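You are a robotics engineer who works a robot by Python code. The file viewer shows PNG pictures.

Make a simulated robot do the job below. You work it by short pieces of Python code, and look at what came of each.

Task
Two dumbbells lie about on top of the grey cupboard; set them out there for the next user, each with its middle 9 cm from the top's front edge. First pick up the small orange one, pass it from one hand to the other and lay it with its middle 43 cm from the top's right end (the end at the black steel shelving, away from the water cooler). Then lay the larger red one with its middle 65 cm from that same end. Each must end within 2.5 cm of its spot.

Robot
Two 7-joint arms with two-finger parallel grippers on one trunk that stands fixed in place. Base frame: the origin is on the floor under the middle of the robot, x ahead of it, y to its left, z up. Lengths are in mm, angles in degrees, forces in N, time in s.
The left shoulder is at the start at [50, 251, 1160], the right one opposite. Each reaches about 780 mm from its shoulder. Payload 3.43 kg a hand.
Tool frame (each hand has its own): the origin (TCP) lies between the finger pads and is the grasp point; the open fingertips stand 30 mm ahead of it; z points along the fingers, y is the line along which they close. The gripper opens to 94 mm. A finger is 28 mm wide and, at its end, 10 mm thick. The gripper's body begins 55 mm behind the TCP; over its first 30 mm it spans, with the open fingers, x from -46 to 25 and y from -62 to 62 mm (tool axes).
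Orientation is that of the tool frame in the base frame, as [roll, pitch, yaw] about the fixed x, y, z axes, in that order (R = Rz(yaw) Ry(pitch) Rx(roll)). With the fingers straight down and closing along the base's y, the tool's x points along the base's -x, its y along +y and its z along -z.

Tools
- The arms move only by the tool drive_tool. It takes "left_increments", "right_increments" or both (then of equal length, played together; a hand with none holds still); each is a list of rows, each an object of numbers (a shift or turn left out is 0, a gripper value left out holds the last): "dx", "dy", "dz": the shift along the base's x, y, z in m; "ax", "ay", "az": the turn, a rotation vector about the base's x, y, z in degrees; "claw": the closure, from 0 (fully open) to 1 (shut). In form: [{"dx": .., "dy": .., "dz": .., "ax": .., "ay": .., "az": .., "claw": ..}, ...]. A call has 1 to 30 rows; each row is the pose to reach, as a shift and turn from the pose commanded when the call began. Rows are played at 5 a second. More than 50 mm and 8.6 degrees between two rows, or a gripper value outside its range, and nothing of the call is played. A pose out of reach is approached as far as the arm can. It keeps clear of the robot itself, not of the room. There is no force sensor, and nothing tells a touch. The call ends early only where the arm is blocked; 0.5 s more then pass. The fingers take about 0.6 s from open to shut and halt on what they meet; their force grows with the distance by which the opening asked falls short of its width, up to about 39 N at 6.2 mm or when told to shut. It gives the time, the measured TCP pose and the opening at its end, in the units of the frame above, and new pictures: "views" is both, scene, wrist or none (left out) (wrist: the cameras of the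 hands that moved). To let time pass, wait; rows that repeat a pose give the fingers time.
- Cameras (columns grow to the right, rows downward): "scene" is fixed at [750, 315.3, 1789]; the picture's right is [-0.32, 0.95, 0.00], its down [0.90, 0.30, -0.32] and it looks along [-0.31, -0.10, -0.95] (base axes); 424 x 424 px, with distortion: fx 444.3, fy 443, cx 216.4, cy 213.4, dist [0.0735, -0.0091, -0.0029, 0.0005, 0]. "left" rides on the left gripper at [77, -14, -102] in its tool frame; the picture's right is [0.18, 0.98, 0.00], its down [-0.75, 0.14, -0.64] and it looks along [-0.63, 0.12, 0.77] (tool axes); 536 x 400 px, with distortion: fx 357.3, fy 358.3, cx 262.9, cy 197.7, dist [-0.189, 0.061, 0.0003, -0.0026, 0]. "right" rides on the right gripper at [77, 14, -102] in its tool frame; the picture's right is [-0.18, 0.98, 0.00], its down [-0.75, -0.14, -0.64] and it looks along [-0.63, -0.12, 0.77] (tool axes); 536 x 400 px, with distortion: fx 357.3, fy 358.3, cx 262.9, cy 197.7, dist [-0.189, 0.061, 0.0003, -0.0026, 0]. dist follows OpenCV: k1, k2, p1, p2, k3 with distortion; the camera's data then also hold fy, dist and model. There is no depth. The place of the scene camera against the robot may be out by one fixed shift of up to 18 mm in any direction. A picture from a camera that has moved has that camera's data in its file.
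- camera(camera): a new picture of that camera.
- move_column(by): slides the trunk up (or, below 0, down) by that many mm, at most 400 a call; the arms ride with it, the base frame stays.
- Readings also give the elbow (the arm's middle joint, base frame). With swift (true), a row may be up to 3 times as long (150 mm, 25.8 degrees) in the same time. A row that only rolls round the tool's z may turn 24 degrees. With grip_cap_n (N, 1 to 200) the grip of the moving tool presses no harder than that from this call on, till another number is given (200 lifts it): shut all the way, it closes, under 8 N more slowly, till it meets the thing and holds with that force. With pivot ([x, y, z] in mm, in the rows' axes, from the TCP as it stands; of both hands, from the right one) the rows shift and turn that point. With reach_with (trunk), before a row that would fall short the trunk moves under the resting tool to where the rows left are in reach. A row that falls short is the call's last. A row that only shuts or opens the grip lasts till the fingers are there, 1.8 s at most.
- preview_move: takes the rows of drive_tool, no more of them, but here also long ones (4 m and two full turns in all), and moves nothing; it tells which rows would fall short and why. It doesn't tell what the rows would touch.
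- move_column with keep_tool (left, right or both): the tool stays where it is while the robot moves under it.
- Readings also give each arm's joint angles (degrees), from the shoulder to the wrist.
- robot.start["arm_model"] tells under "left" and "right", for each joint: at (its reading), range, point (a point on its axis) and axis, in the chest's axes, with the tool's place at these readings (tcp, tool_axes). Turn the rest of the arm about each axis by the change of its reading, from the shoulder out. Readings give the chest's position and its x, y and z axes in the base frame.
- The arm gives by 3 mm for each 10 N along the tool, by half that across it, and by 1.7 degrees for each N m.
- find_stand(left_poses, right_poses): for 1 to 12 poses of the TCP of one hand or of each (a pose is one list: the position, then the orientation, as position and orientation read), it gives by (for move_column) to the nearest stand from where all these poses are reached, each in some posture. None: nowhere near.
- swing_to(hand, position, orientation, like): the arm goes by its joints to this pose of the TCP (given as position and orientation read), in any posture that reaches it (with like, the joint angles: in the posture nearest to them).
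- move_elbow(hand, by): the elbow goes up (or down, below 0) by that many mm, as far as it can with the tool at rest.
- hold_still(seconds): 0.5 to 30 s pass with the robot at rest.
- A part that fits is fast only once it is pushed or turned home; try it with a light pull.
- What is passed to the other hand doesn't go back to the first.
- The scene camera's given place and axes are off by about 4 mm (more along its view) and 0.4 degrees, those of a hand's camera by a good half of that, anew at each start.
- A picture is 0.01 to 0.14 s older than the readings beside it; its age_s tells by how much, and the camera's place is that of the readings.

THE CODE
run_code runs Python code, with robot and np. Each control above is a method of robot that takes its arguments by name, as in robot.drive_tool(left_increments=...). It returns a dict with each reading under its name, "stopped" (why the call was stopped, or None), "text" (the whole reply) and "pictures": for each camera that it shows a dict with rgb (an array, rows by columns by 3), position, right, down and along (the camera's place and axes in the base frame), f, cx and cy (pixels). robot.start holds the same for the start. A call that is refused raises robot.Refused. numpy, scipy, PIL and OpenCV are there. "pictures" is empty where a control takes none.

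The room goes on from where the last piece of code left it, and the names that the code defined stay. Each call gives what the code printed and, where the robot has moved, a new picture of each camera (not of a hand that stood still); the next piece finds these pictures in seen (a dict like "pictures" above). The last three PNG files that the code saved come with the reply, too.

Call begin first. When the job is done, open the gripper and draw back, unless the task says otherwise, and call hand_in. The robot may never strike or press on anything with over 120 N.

Request:
begin()

```text
The code runs in /workdir/runs/start0.
time_s: 0.0
left_position: [404.0, 312.6, 1117.6]
left_orientation: [-179.9, 0.0, -179.9]
left_grip_width: 93.9
left_joint angles: [-25.8, 133.5, 33.1, 105.1, 127.3, -80.3, 34.1]
left_elbow: [157.9, 458.7, 1346.4]
right_position: [340.5, -22.8, 1191.8]
right_orientation: [179.9, -0.1, 179.9]
right_grip_width: 94.0
right_joint angles: [112.6, 11.4, -72.4, 93.3, -65.2, 109.3, -90.4]
right_elbow: [323.0, -292.2, 1280.9]
trunk travel left (down, up): [-375.0, 57.0]
chest position: [0.4, -0.3, 1159.5]
chest axes: [[1.0, 0.0, 0.0], [0.0, 1.0, 0.0], [0.0, 0.0, 1.0]]
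at 0 s; pictures: scene, right, left
```

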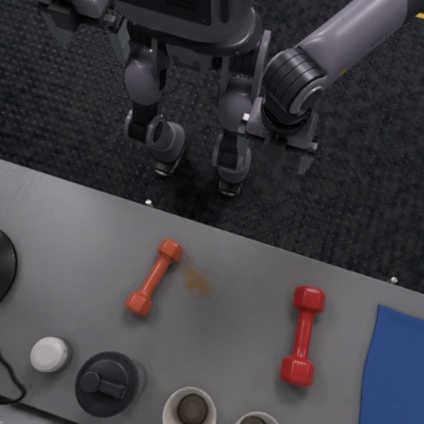

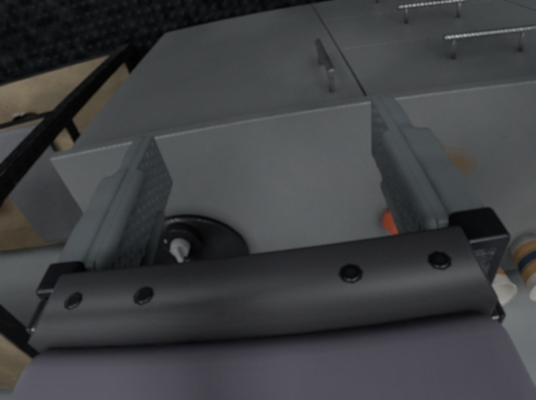

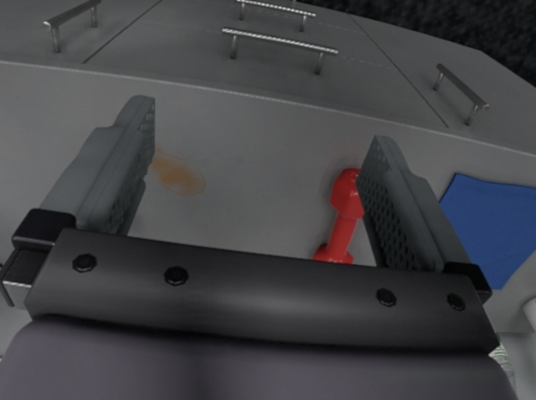

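```python
import pprint
s=robot.start
for k,v in s.items():
    if k!='pictures': print(k, v)
for k,v in s['pictures'].items():
    print(k,{a:b for a,b in v.items() if a!='rgb'})
from PIL import Image
import cv2
for k,v in s['pictures'].items():
    Image.fromarray(v['rgb']).resize((v['rgb'].shape[1]*3,v['rgb'].shape[0]*3),Image.BICUBIC).save(k+'0.png')
```

```text
stopped None
text time_s: 0.0
left_position: [404.0, 312.6, 1117.6]
left_orientation: [-179.9, 0.0, -179.9]
left_grip_width: 93.9
left_joint angles: [-25.8, 133.5, 33.1, 105.1, 127.3, -80.3, 34.1]
left_elbow: [157.9, 458.7, 1346.4]
right_position: [340.5, -22.8, 1191.8]
right_orientation: [179.9, -0.1, 179.9]
right_grip_width: 94.0
right_joint angles: [112.6, 11.4, -72.4, 93.3, -65.2, 109.3, -90.4]
right_elbow: [323.0, -292.2, 1280.9]
trunk travel left (down, up): [-375.0, 57.0]
chest position: [0.4, -0.3, 1159.5]
chest axes: [[1.0, 0.0, 0.0], [0.0, 1.0, 0.0], [0.0, 0.0, 1.0]]
time_s 0.0
left_position [404.0, 312.6, 1117.6]
left_orientation [-179.9, 0.0, -179.9]
left_grip_width 93.9
left_joint angles [-25.8, 133.5, 33.1, 105.1, 127.3, -80.3, 34.1]
left_elbow [157.9, 458.7, 1346.4]
right_position [340.5, -22.8, 1191.8]
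right_orientation [179.9, -0.1, 179.9]
right_grip_width 94.0
right_joint angles [112.6, 11.4, -72.4, 93.3, -65.2, 109.3, -90.4]
right_elbow [323.0, -292.2, 1280.9]
trunk travel left (down, up) [-375.0, 57.0]
chest position [0.4, -0.3, 1159.5]
chest axes [[1.0, 0.0, 0.0], [0.0, 1.0, 0.0], [0.0, 0.0, 1.0]]
arm_model {'left': {'at': [-25.76, 133.55, 33.09, 105.06, 127.26, -80.27, 34.09], 'range': [[-66.0, 170.0], [-23.0, 147.0], [-147.0, 147.0], [2.0, 144.0], [-164.0, 164.0], [-115.0, 115.0], [-172.0, 172.0]], 'point': [[50.0, 186.7, 0.0], [50.0, 251.1, 0.0], [76.7, 315.9, 55.4], [157.6, 459.3, 184.5], [243.5, 420.5, 180.9], [403.5, 312.5, 147.9], [403.5, 312.5, 92.9]], 'axis': [[0.0, -1.0, 0.0], [0.9006, 0.0, -0.4346], [-0.2994, -0.7248, -0.6205], [0.2279, 0.5772, -0.7842], [-0.8169, 0.5515, 0.1686], [-0.5596, -0.8287, -0.0005], [-0.0007, -0.0001, 1.0]], 'slides': [False, False, False, False, False, False, False], 'tcp': [403.6, 312.5, -42.1], 'tool_axes': [[-1.0, -0.001, -0.0007], [-0.001, 1.0, 0.0001], [0.0007, 0.0001, -1.0]]}, 'right': {'at': [112.56, 11.44, -72.4, 93.28, -65.23, 109.25, -90.41], 'range': [[-66.0, 170.0], [-23.0, 147.0], [-147.0, 147.0], [2.0, 144.0], [-164.0, 164.0], [-115.0, 115.0], [-172.0, 172.0]], 'point': [[50.0, -186.7, 0.0], [50.0, -251.1, 0.0], [130.8, -268.8, 33.6], [320.5, -291.5, 118.9], [339.3, -207.4, 157.2], [340.6, -22.5, 221.8], [340.6, -22.5, 166.8]], 'axis': [[0.0, -1.0, 0.0], [0.3837, 0.0, -0.9235], [0.9051, -0.1983, 0.376], [-0.4211, -0.2964, 0.8572], [0.0067, 0.944, 0.3298], [-1.0, 0.0071, 0.0], [0.0, 0.0, -1.0]], 'slides': [False, False, False, False, False, False, False], 'tcp': [340.6, -22.5, 31.8], 'tool_axes': [[-1.0, -0.0001, 0.0], [-0.0001, 1.0, 0.0], [0.0, 0.0, -1.0]]}}
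scene {'position': array([ 750. ,  315.3, 1789. ]), 'right': array([-0.3171,  0.9484,  0.    ]), 'down': array([ 0.8977,  0.3002, -0.3225]), 'along': array([-0.3058, -0.1023, -0.9466]), 'f': 444.3, 'cx': 216.4, 'cy': 213.4, 'fy': 443.0, 'dist': array([ 0.0735, -0.0091, -0.0029,  0.0005,  0.    ]), 'model': 'radial', 'age_s': 0.104}
right {'position': array([ 264.5,   -8.9, 1294.1]), 'right': array([ 1.842e-01,  9.829e-01, -6.000e-04]), 'down': array([ 0.7541, -0.141 ,  0.6415]), 'along': array([ 0.6304, -0.1186, -0.7671]), 'f': 357.3, 'cx': 262.9, 'cy': 197.7, 'fy': 358.3, 'dist': array([-0.189 ,  0.061 ,  0.0003, -0.0026,  0.    ]), 'model': 'radial', 'age_s': 0.052}
left {'position': array([ 328.2,  298.2, 1219.2]), 'right': array([-1.847e-01,  9.828e-01,  3.000e-04]), 'down': array([0.7521, 0.1411, 0.6437]), 'along': array([ 0.6326,  0.1191, -0.7652]), 'f': 357.3, 'cx': 262.9, 'cy': 197.7, 'fy': 358.3, 'dist': array([-0.189 ,  0.061 ,  0.0003, -0.0026,  0.    ]), 'model': 'radial', 'age_s': 0.053}
at 0 s; pictures: scene0.png, right0.png, left0.png
```

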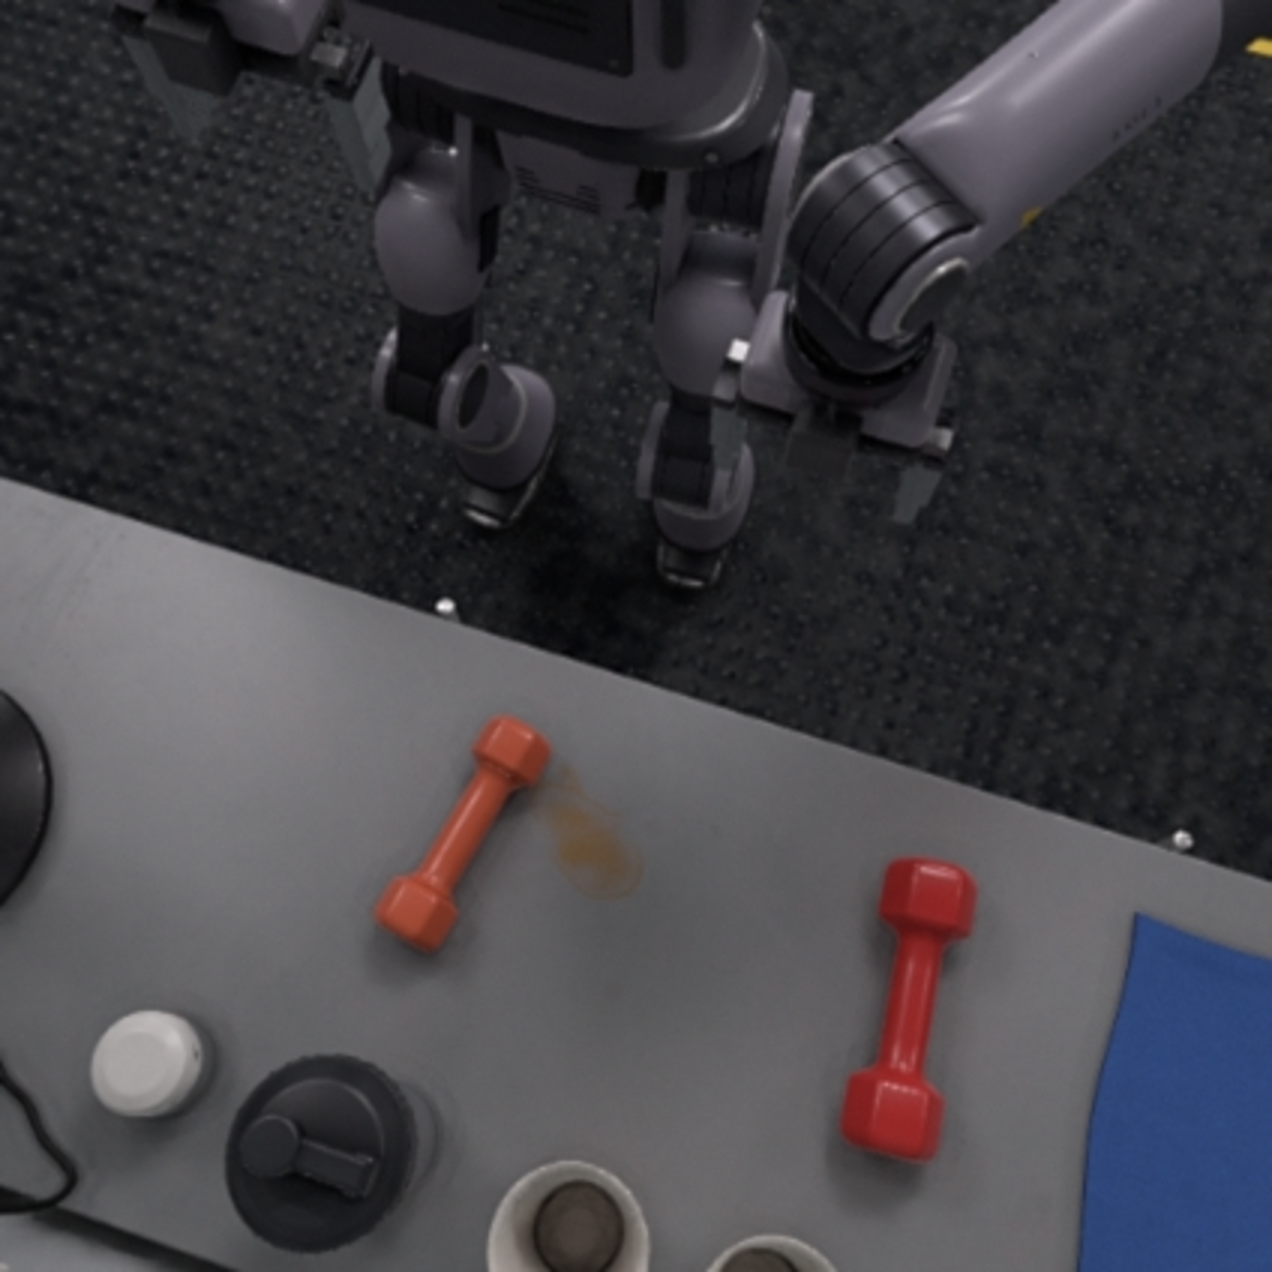

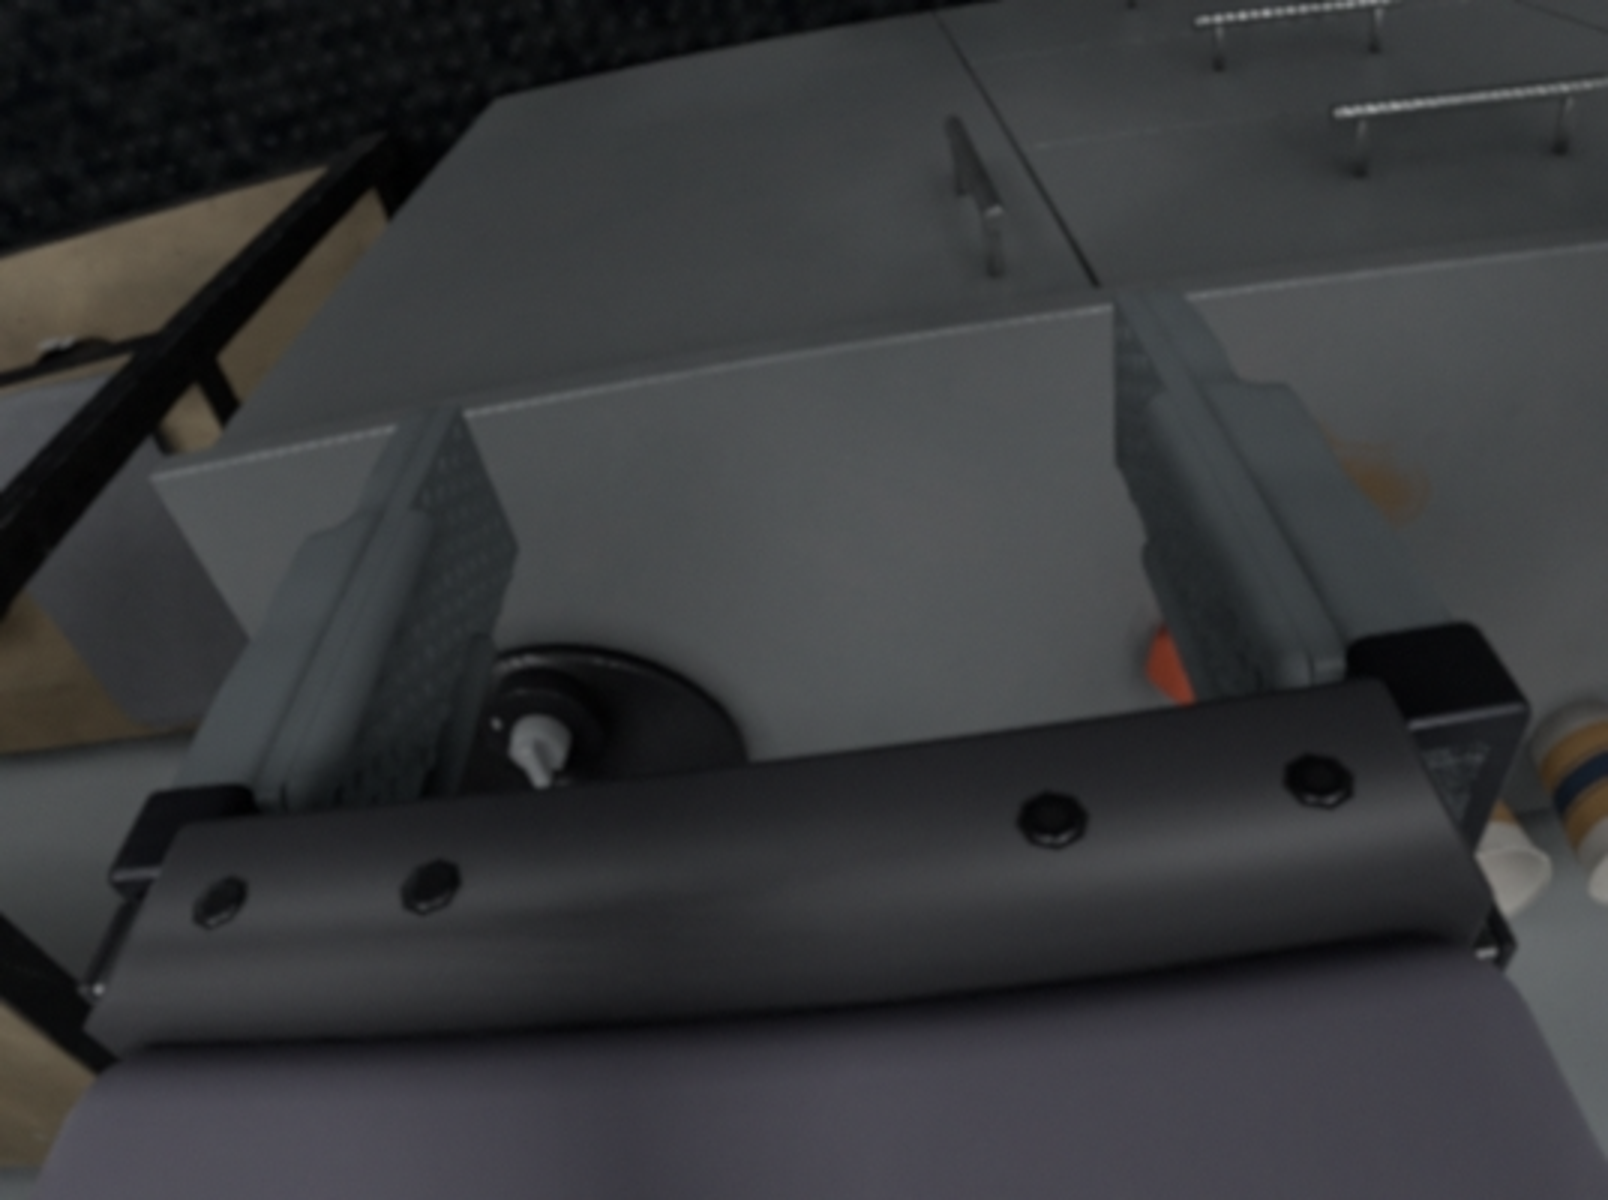

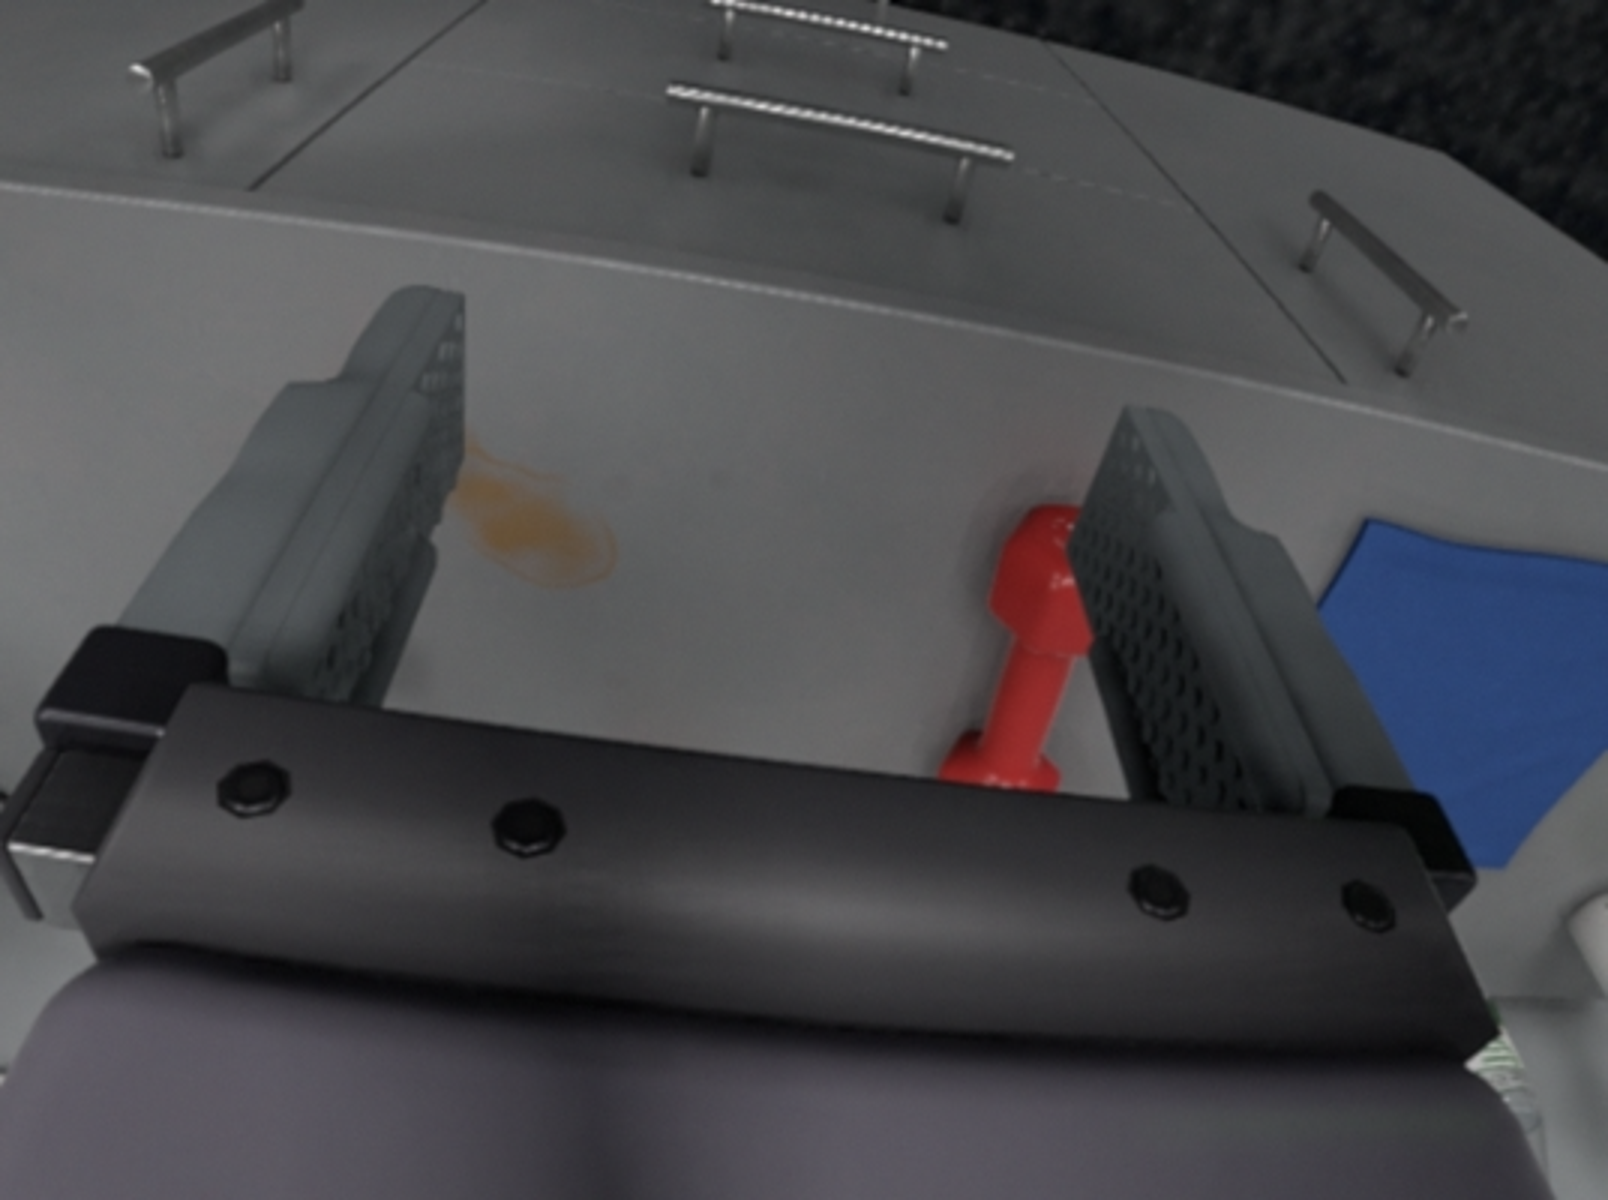

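```python
from scipy.spatial.transform import Rotation as Rot
np.set_printoptions(precision=1,suppress=True)
def Kof(p): return np.array([[p['f'],0,p['cx']],[0,p['fy'],p['cy']],[0,0,1.]])
def ray(p,uv,sc=1):
    uv=(np.array(uv,float)+0.5)/sc-0.5
    n=cv2.undistortPointsIter(uv.reshape(1,1,2),Kof(p),np.array(p['dist']),None,None,(3,100,1e-9)).ravel()
    d=n[0]*np.array(p['right'])+n[1]*np.array(p['down'])+np.array(p['along'])
    return np.array(p['position'],float),d/np.linalg.norm(d)
def onz(p,uv,z,sc=1):
    o,d=ray(p,uv,sc); return o+d*(z-o[2])/d[2]
def proj(p,P,sc=1):
    P=np.atleast_2d(np.array(P,float))-p['position']
    c=np.stack([P@p['right'],P@p['down'],P@p['along']],1)
    uv,_=cv2.projectPoints(c,np.zeros(3),np.zeros(3),Kof(p),np.array(p['dist']))
    return (uv.reshape(-1,2)+0.5)*sc-0.5
def tri(rays):
    A=np.zeros((3,3));b=np.zeros(3)
    for o,d in rays:
        M=np.eye(3)-np.outer(d,d);A+=M;b+=M@o
    X=np.linalg.solve(A,b)
    return X,[round(float(np.linalg.norm(np.cross(X-o,d))),1) for o,d in rays]
P0=s['pictures'];S,L,R=P0['scene'],P0['left'],P0['right']
print('towel',tri([ray(S,(1137,914),3),ray(L,(1368,520),3)]))
print('handle',tri([ray(S,(446,606),3),ray(L,(138,72),3),ray(R,(993,210),3)]), tri([ray(L,(138,72),3),ray(R,(993,210),3)]))
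print('handle2',tri([ray(S,(1183,839),3),ray(L,(1460,320),3)]))
print('stain',tri([ray(S,(590,850),3),ray(L,(528,530),3),ray(R,(1378,485),3)]),tri([ray(L,(528,530),3),ray(R,(1378,485),3)]))
print('post',tri([ray(L,(173,153),3),ray(R,(995,272),3)]))
print('post',tri([ray(L,(701,172),3),ray(R,(1360,172),3)]))
print('post',tri([ray(L,(954,219),3),ray(R,(1560,151),3)]))
for z in (850,870,900):
    print(z,'S',[onz(S,u,z,3) for u in [(0,477),(600,671),(1272,882)]])
    print('L',[onz(L,u,z,3) for u in [(0,185),(800,294),(1600,466)]])
    print('R',[onz(R,u,z,3) for u in [(153,478),(245,635),(800,351),(1600,243)]])
```

```text
towel (array([533.1, 590.2, 866.3]), [0.5, 0.5])
handle (array([457.3,  53.7, 797.2]), [8.7, 8.8, 0.7]) (array([463.3,  55.4, 783.7]), [1.4, 1.4])
handle2 (array([455.9, 626.9, 808.8]), [0.4, 0.4])
stain (array([608.3, 233.4, 861. ]), [9.4, 6.4, 4.6]) (array([610.4, 239. , 856.9]), [2.3, 2.3])
post (array([504. ,  56. , 764.7]), [0.8, 0.8])
post (array([503.1, 287.3, 694.7]), [0.7, 0.7])
post (array([503.7, 416.2, 694.1]), [0.0, 0.0])
850 S [array([ 478.8, -298.4,  850. ]), array([480.5, 186.1, 850. ]), array([478.2, 676.6, 850. ])]
L [array([492. ,  30.2, 850. ]), array([490.9, 332.8, 850. ]), array([490.4, 705.1, 850. ])]
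R [array([ 489.7, -392. ,  850. ]), array([ 601.5, -396.6,  850. ]), array([488.1, -46.2, 850. ]), array([488.6, 337.4, 850. ])]
870 S [array([ 484.6, -285.4,  870. ]), array([486.3, 188.8, 870. ]), array([484. , 668.9, 870. ])]
L [array([483.1,  44.7, 870. ]), array([482.1, 331. , 870. ]), array([481.6, 683.1, 870. ])]
R [array([ 479.6, -374.8,  870. ]), array([ 586.3, -379.1,  870. ]), array([478. , -44.5, 870. ]), array([478.6, 321.8, 870. ])]
900 S [array([ 493.3, -265.8,  900. ]), array([494.9, 192.9, 900. ]), array([492.7, 657.4, 900. ])]
L [array([469.8,  66.5, 900. ]), array([468.8, 328.1, 900. ]), array([468.4, 650. , 900. ])]
R [array([ 464.4, -348.9,  900. ]), array([ 563.5, -352.9,  900. ]), array([462.9, -42. , 900. ]), array([463.4, 298.4, 900. ])]
at 0 s; pictures: none, as the robot has not moved
```

```python
print('shelf post foot',onz(R,(400,190),0,3),onz(R,(390,150),0,3), 'cupboard foot',onz(R,(497,98),0,3))
o,d=ray(R,(10,560),3)
for x in (440,480,520,560): print(x,o+d*(x-o[0])/d[0])
print('orange',[onz(S,u,882,3) for u in [(523,725),(465,832),(406,940)]])
print('red',[onz(S,u,890,3) for u in [(931,862),(910,1007),(888,1155)]])
print('base',onz(S,(50,800),870,3),onz(R,(545,740),890,3),'jar',onz(S,(147,1063),930,3),'shaker',onz(S,(322,1152),1050,3),onz(S,(322,1152),980,3),'cup',onz(S,(570,1240),970,3))
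state=dict(s)
def RM(o): return Rot.from_euler('xyz',o,degrees=True).as_matrix()
def EU(M): return Rot.from_matrix(M).as_euler('xyz',degrees=True)
def pose(h): return np.array(state[h+'_position'],float),RM(state[h+'_orientation'])
def upd(r,show=True):
    for k,v in r.items():
        if k not in('pictures',): state[k]=v
    if show:
        print('t',r.get('time_s'),'stopped',r.get('stopped'))
        for h in('left','right'):
            print(' ',h,state[h+'_position'],state[h+'_orientation'],'w',state[h+'_grip_width'],'q',state[h+'_joint angles'],'elb',state[h+'_elbow'])
    return r
def mkrows(h,pos=None,M=None,n=None,step=30,astep=6,claw=None,ease=True):
    p0,M0=pose(h)
    dp=np.zeros(3) if pos is None else np.array(pos,float)-p0
    rv=np.zeros(3) if M is None else Rot.from_matrix(M@M0.T).as_rotvec(degrees=True)
    need=max(np.linalg.norm(dp)/step,np.linalg.norm(rv)/astep)
    if n is None: n=int(np.ceil(need*1.25))+1
    rows=[]
    for i in range(1,n+1):
        t=i/n
        if ease: t=0.6*t+0.4*(1-np.cos(np.pi*t))/2
        r=dict(zip(['dx','dy','dz','ax','ay','az'],[float(a) for a in list(dp*t/1000)+list(rv*t)]))
        if claw is not None: r['claw']=claw
        rows.append(r)
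    return rows
def mv(h,pos=None,M=None,views=None,**k):
    rows=mkrows(h,pos,M,**k)
    a={h+'_increments':rows}
    if views: a['views']=views
    r=robot.drive_tool(**a)
    if r['stopped'] or 'short' in r['text']: print(r['text'])
    return upd(r)
def pv(h,pos=None,M=None,**k):
    r=robot.preview_move(**{h+'_increments':mkrows(h,pos,M,**k)}); print(r['text']); return r
def save(p,name,sc=3,box=None):
    im=Image.fromarray(p['rgb'])
    if box: im=im.crop(box)
    im.resize((im.width*sc,im.height*sc),Image.BICUBIC).save(name+'.png')
def down(yaw=0,tilt=0):
    # fingers down, camera toward the robot; yaw about z; tilt>0 points fingers forward
    return Rot.from_euler('z',yaw,degrees=True).as_matrix()@Rot.from_euler('y',-tilt,degrees=True).as_matrix()@np.diag([-1.,1,-1])
pv('right',[420,-200,1080],down(-30,0))
pv('left',[520,170,1080],down(0,0))
```

```text
shelf post foot [ 596.2 -564.3    0. ] [ 545.4 -557.7    0. ] cupboard foot [ 516.  -407.4    0. ]
440 [ 440.  -354.4  990.8]
480 [ 480.  -433.1  921.7]
520 [ 520.  -511.9  852.6]
560 [ 560.  -590.6  783.5]
orange [array([544.6, 152.2, 882. ]), array([628.4, 141. , 882. ]), array([708.3, 130.1, 882. ])]
red [array([549. , 446.8, 890. ]), array([644.5, 457.3, 890. ]), array([734.9, 466.5, 890. ])]
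base [ 695.3 -140.1  870. ] [ 676.1 -226.1  890. ] jar [826.7  19.2 930. ] shaker [ 827.9  164.  1050. ] [835.3 149.6 980. ] cup [835.1 296.6 970. ]
every row is in reach
left hand would fall short: row 7, 8, 9 (row 7: joint 1, 2 at its end (1 is at the shoulder); short by 3.0 mm and 0.0 degrees; another posture of the arm reaches the last pose; with reach_with the robot looks for a place from which the rows are in reach)
at 0 s; pictures: scene
```

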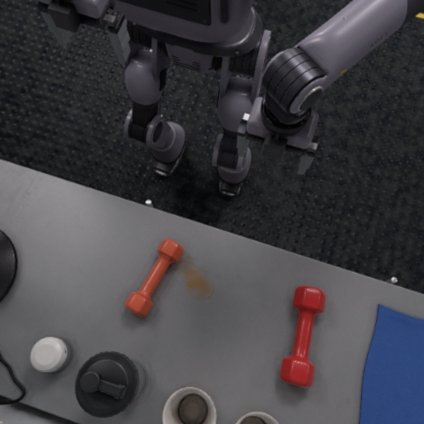

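```python
r=mv('right',[400,-200,1100],down(-30,0),views='wrist')
R1=r['pictures']['right'];save(R1,'R1')
```

```text
t 2.5 stopped None
  left [404.0, 312.7, 1117.5] [-179.9, 0.0, -179.9] w 93.9 q [-25.7, 133.6, 33.1, 105.0, 127.3, -80.4, 34.1] elb [157.9, 458.7, 1346.4]
  right [399.3, -198.7, 1099.1] [179.8, 0.0, 149.9] w 94.0 q [113.1, 44.9, -93.1, 107.9, -70.4, 97.3, -86.0] elb [254.9, -447.7, 1244.4]
at 3 s; pictures: scene, right, R1.png
```

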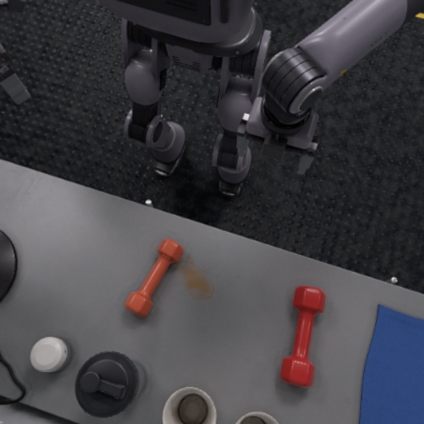

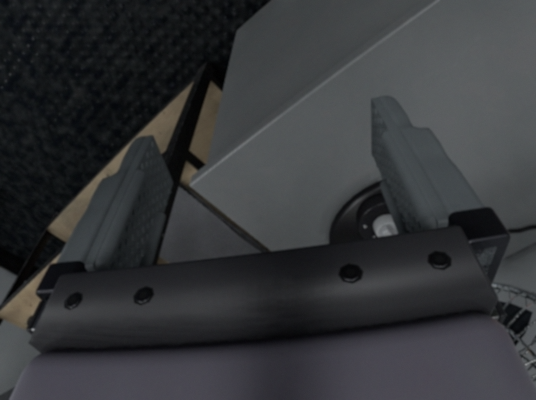

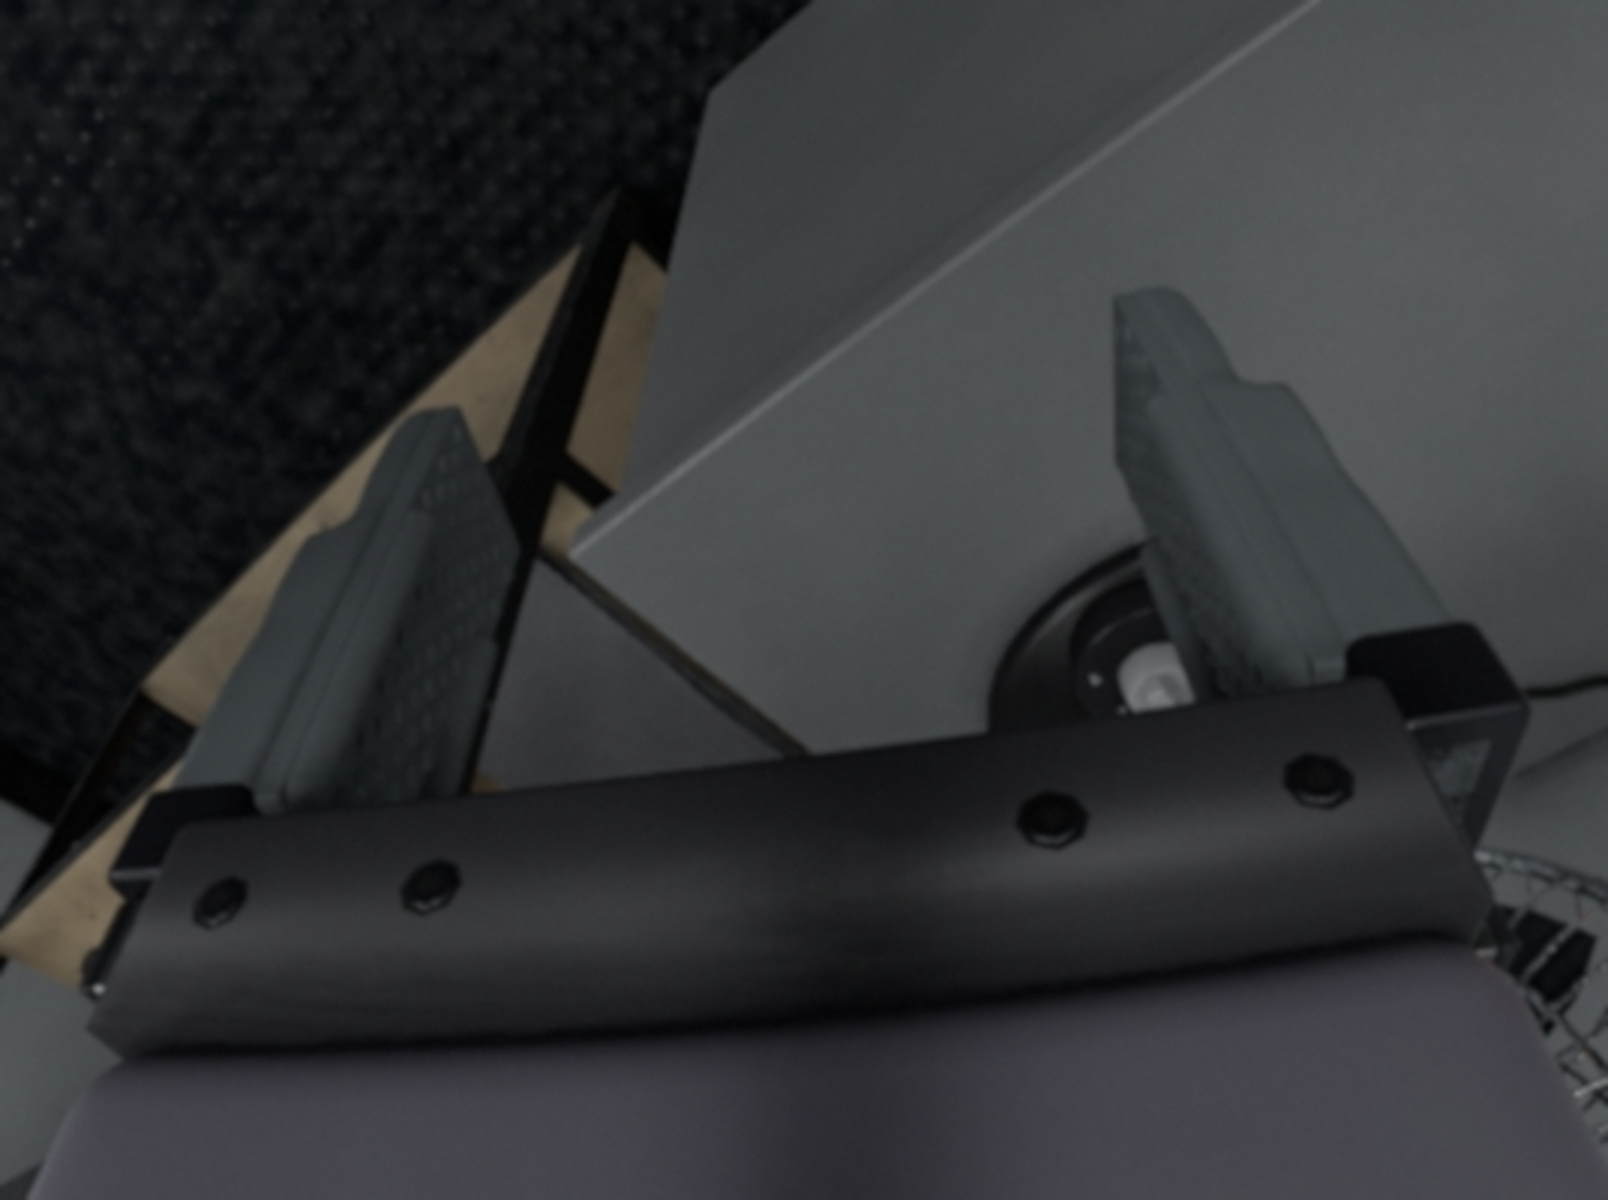

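```python
print(tri([ray(R,(153,478),3),ray(R1,(571,555),3)]))
print('post',tri([ray(R,(540,740),3),ray(R1,(1155,675),3)]))
pv('right',[400,-200,1130],down(0,40))
r=mv('right',[400,-200,1130],down(0,40),views='wrist')
R2=r['pictures']['right'];save(R2,'R2')
```

```text
(array([ 498.2, -407.3,  832.4]), [0.5, 0.5])
post (array([ 684.9, -234. ,  880.6]), [0.2, 0.2])
every row is in reach
t 5.4 stopped None
  left [404.1, 312.6, 1117.5] [-179.9, 0.0, -179.9] w 93.9 q [-25.8, 133.5, 33.1, 105.1, 127.2, -80.2, 34.1] elb [158.8, 460.2, 1344.6]
  right [400.7, -200.4, 1130.2] [-179.6, 40.1, -179.7] w 94.0 q [118.5, 54.1, -91.6, 134.9, -102.7, 87.2, -99.0] elb [222.5, -481.1, 1251.0]
at 5 s; pictures: scene, right, R2.png
```

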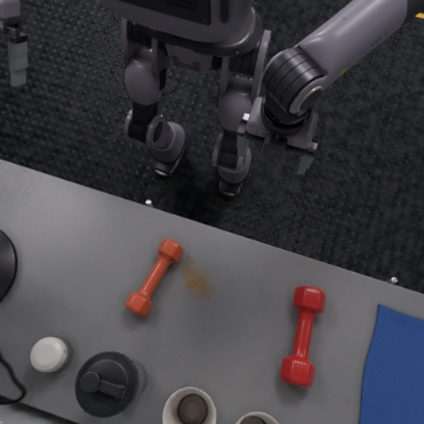

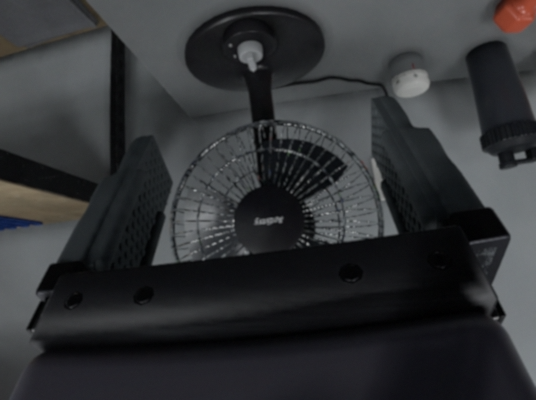

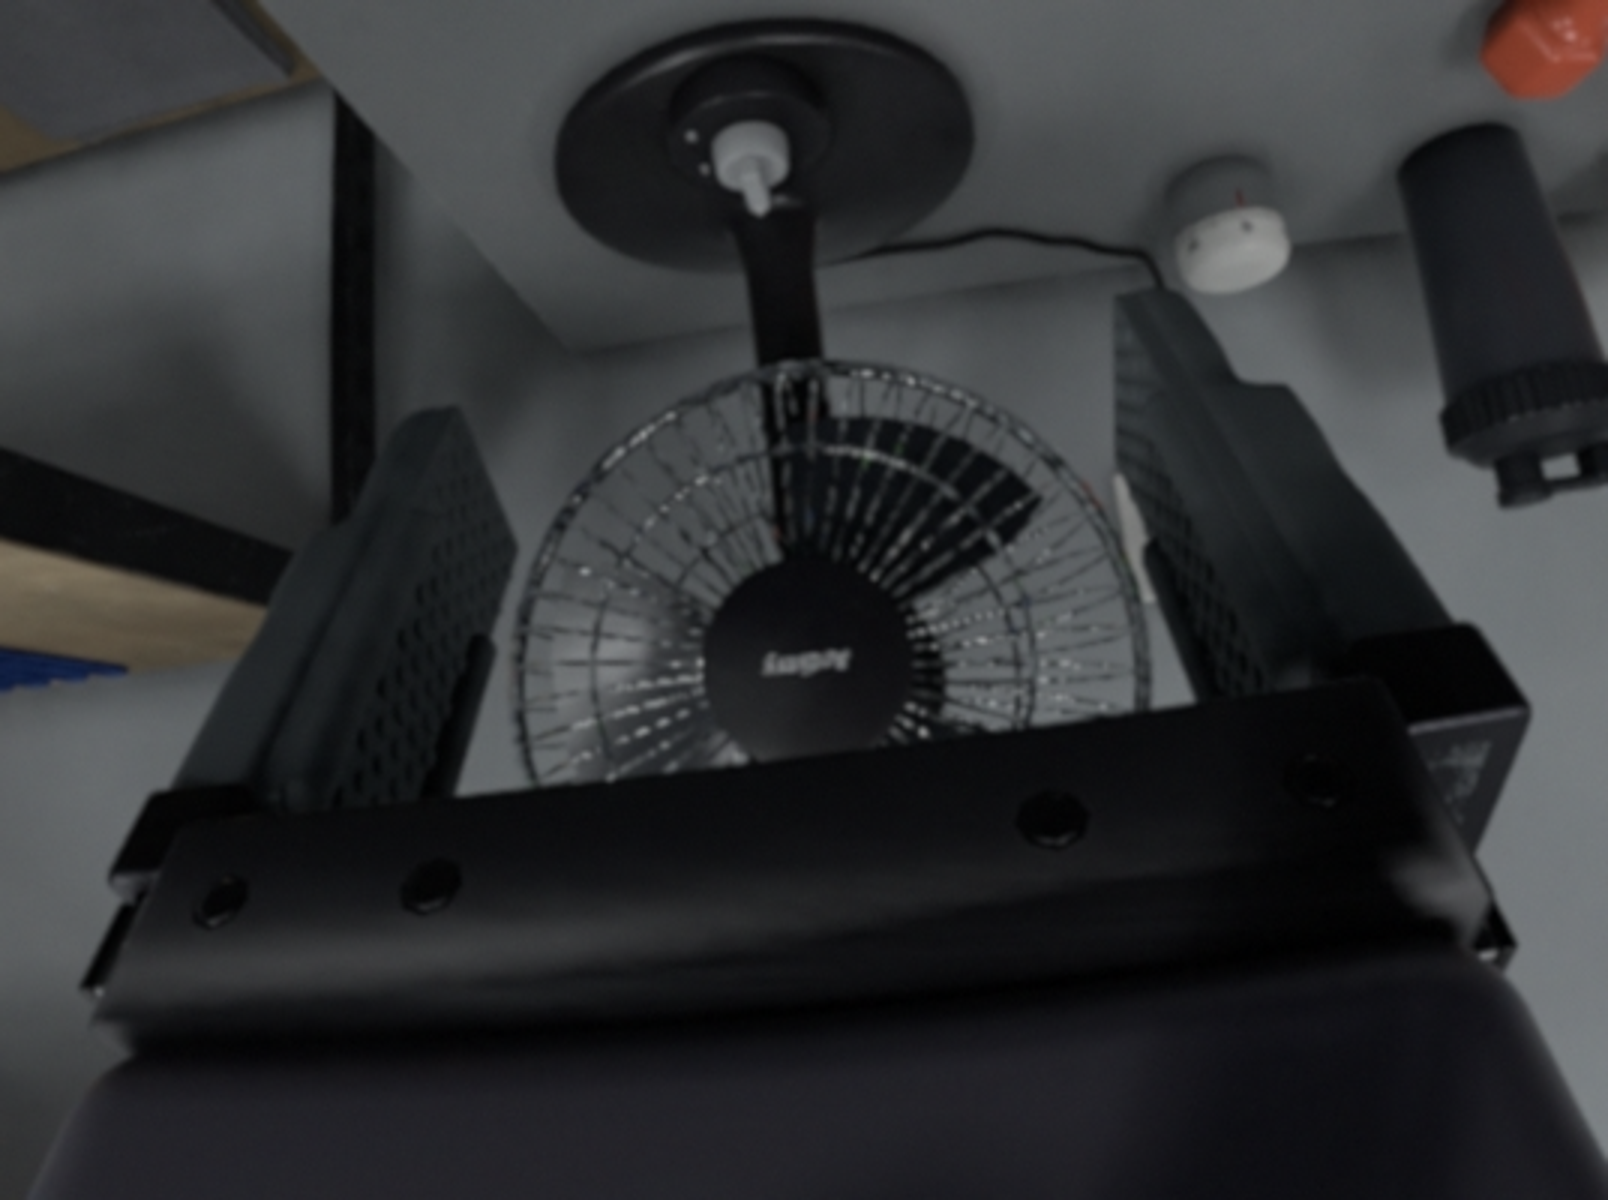

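```python
for x in (650,700): 
    for u in [(515,680),(1150,650),(810,660)]:
        o,d=ray(R2,u,3);print(o+d*(x-o[0])/d[0])
pv('right',[410,-330,980],down(-20,0))
r=mv('right',[390,-290,1050],down(-20,0),views='wrist')
R3=r['pictures']['right'];save(R3,'R3')
r=mv('right',[410,-350,950],down(-20,0),views='wrist')
R4=r['pictures']['right'];save(R4,'R4')
```

```text
[ 650.  -335.6 1108.3]
[ 650.  -108.3 1127.6]
[ 650. -226. 1115.]
[ 700.  -355.8 1101.5]
[ 700.   -97.9 1123.3]
[ 700.  -231.5 1109.1]
every row is in reach
t 8.1 stopped None
  left [404.0, 312.6, 1117.6] [-179.9, 0.0, -179.9] w 93.9 q [-25.8, 133.5, 33.1, 105.1, 127.2, -80.2, 34.1] elb [158.8, 460.2, 1344.6]
  right [390.4, -291.3, 1051.1] [-180.0, 0.1, 160.2] w 94.0 q [108.2, 62.1, -95.9, 114.2, -78.1, 95.9, -107.9] elb [196.2, -506.2, 1205.6]
t 9.8 stopped None
  left [404.0, 312.6, 1117.6] [-179.9, 0.0, -179.9] w 93.9 q [-25.6, 133.6, 33.2, 104.9, 127.4, -80.5, 34.0] elb [154.6, 458.7, 1345.5]
  right [409.0, -350.3, 948.9] [-179.9, -0.1, 159.6] w 94.0 q [98.5, 67.9, -103.7, 108.8, -88.9, 83.5, -119.2] elb [178.8, -518.6, 1174.8]
at 10 s; pictures: scene, right, R3.png, R4.png
```

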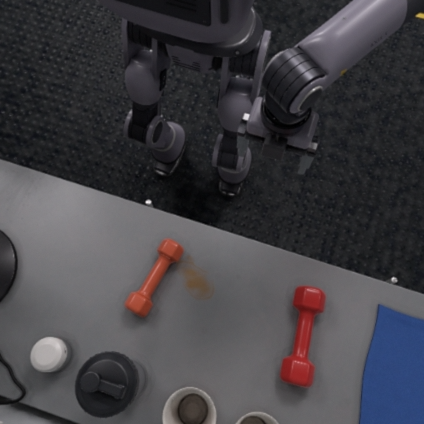

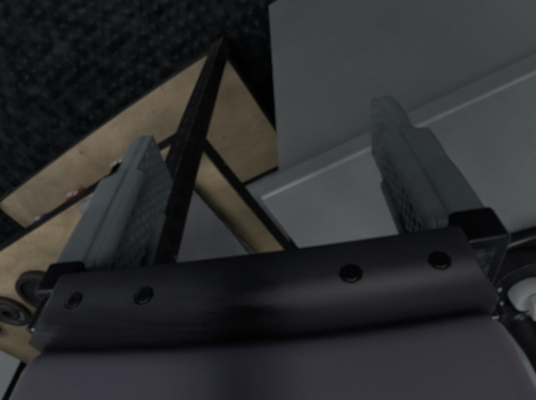

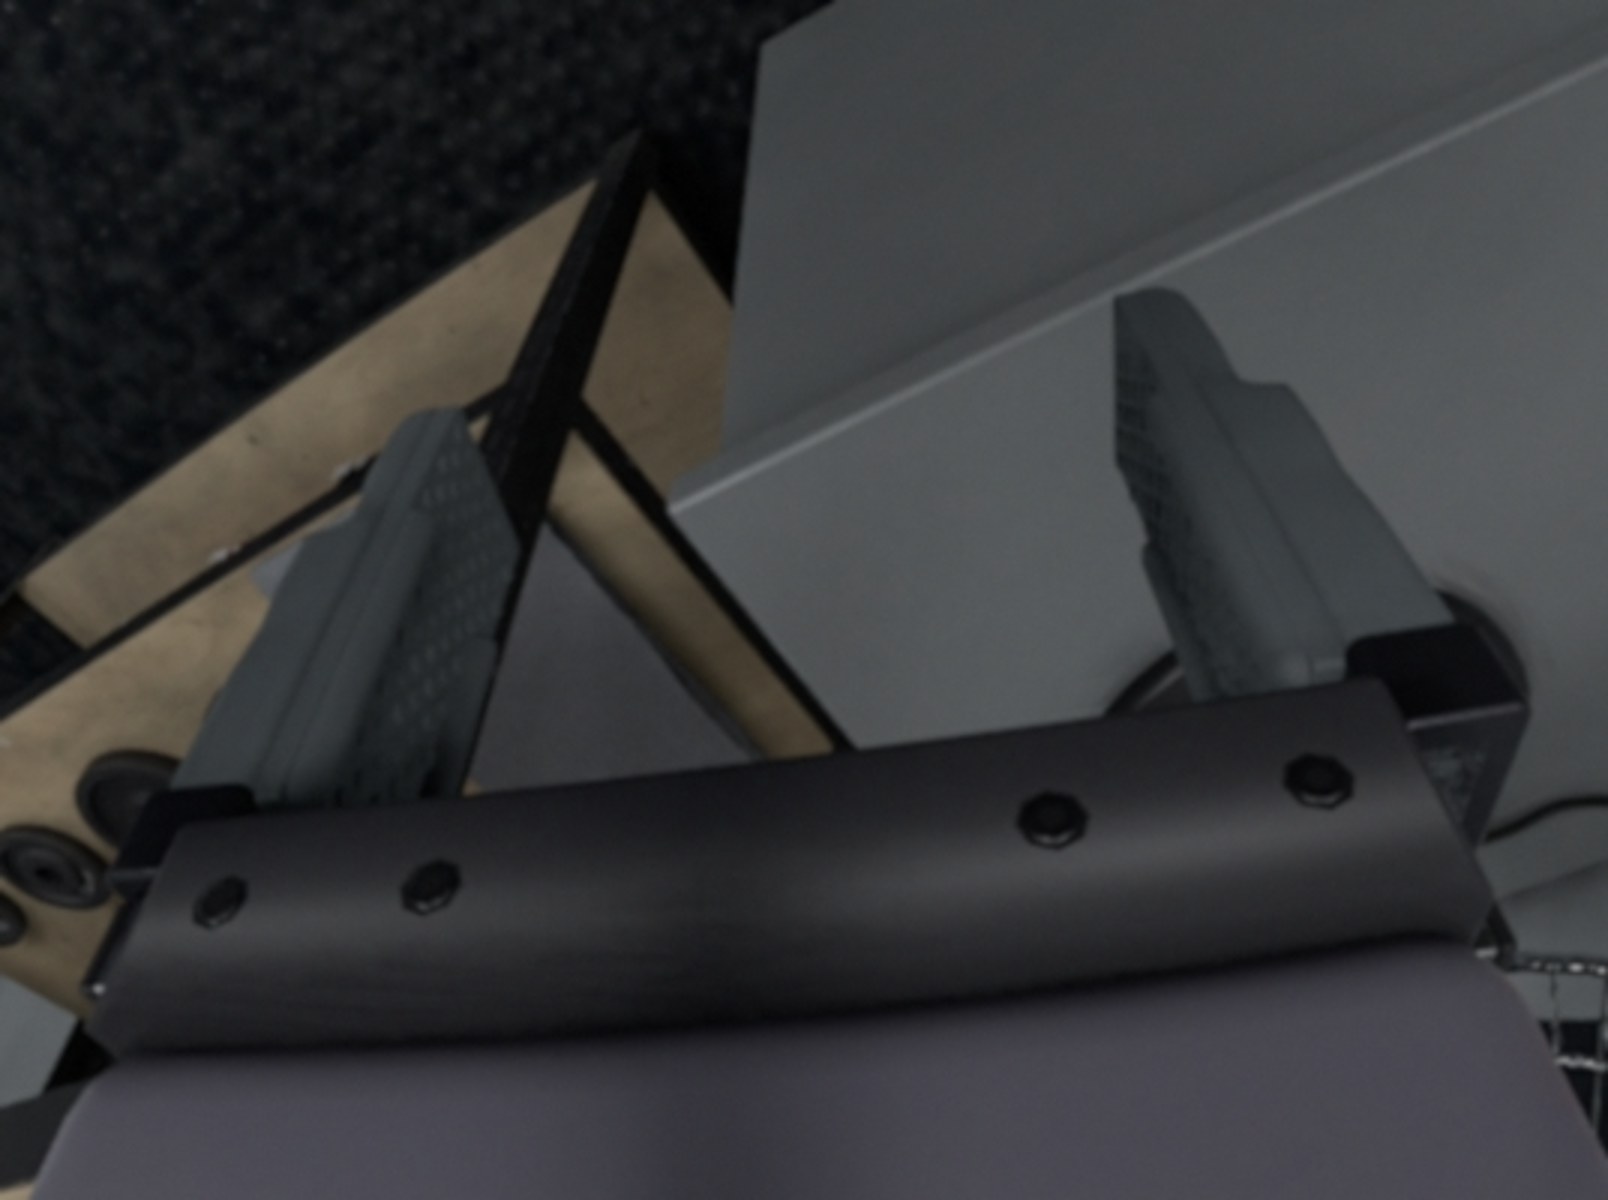

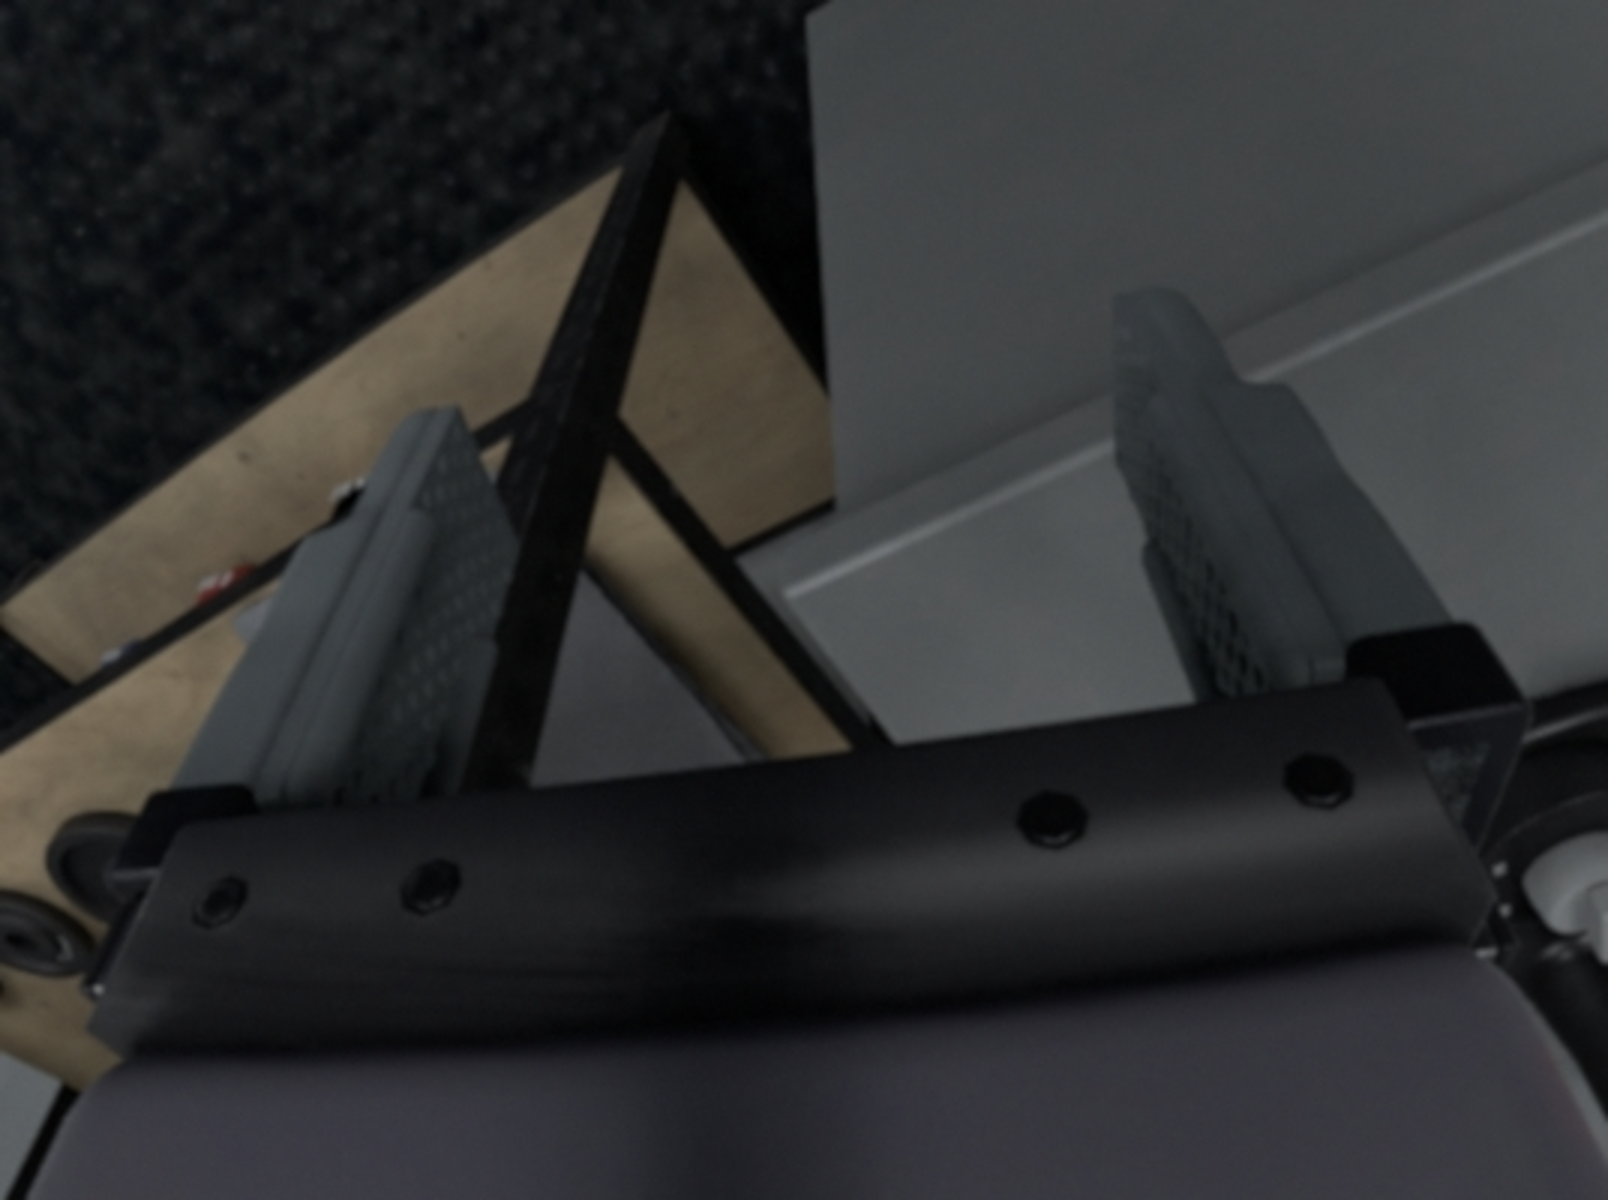

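```python
C,res=tri([ray(R,(153,478),3),ray(R1,(571,555),3),ray(R3,(670,513),3),ray(R4,(786,595),3)]);print(C,res)
print(tri([ray(R1,(571,555),3),ray(R3,(670,513),3),ray(R4,(786,595),3)]))
z=C[2]
for nm,p,us in [('L',L,[(0,185),(800,294),(1600,466)]),('R',R,[(153,478),(245,635),(800,351),(1600,243)]),('R1',R1,[(571,555),(810,750),(1310,2)]),('R3',R3,[(670,513),(856,747),(1600,67)]),('R4',R4,[(786,595),(896,742),(1600,218)]),('R2',R2,[(262,2),(570,350)]),('S',S,[(0,477),(600,671),(1272,882)])]:
    print(nm,[onz(p,u,z,3) for u in us])
a=R4['rgb'][150:260,220:330].astype(float); a=np.clip(a*2.2,0,255).astype(np.uint8)
Image.fromarray(a).resize((990,990),Image.BICUBIC).save('c.png')
```

```text
[ 495.4 -402.3  839.5] [0.9, 0.7, 0.8, 0.6]
(array([ 493.9, -401. ,  842.3]), [0.4, 0.6, 0.3])
L [array([496.6,  22.5, 839.5]), array([495.5, 333.8, 839.5]), array([495. , 716.8, 839.5])]
R [array([ 495.1, -401.1,  839.5]), array([ 609.5, -405.7,  839.5]), array([493.4, -47.1, 839.5]), array([494. , 345.6, 839.5])]
R1 [array([ 494.8, -402.6,  839.5]), array([ 657.8, -404.8,  839.5]), array([494.5, -53.1, 839.5])]
R3 [array([ 495.7, -403.1,  839.5]), array([ 639.1, -403.8,  839.5]), array([495. , -72.1, 839.5])]
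R4 [array([ 496. , -402. ,  839.5]), array([ 561.1, -403.4,  839.5]), array([ 496.2, -189.8,  839.5])]
R2 [array([ 582.9, -402.4,  839.5]), array([ 954.9, -402.1,  839.5])]
S [array([ 475.8, -305.3,  839.5]), array([477.5, 184.6, 839.5]), array([475.2, 680.7, 839.5])]
at 10 s; pictures: c.png
```

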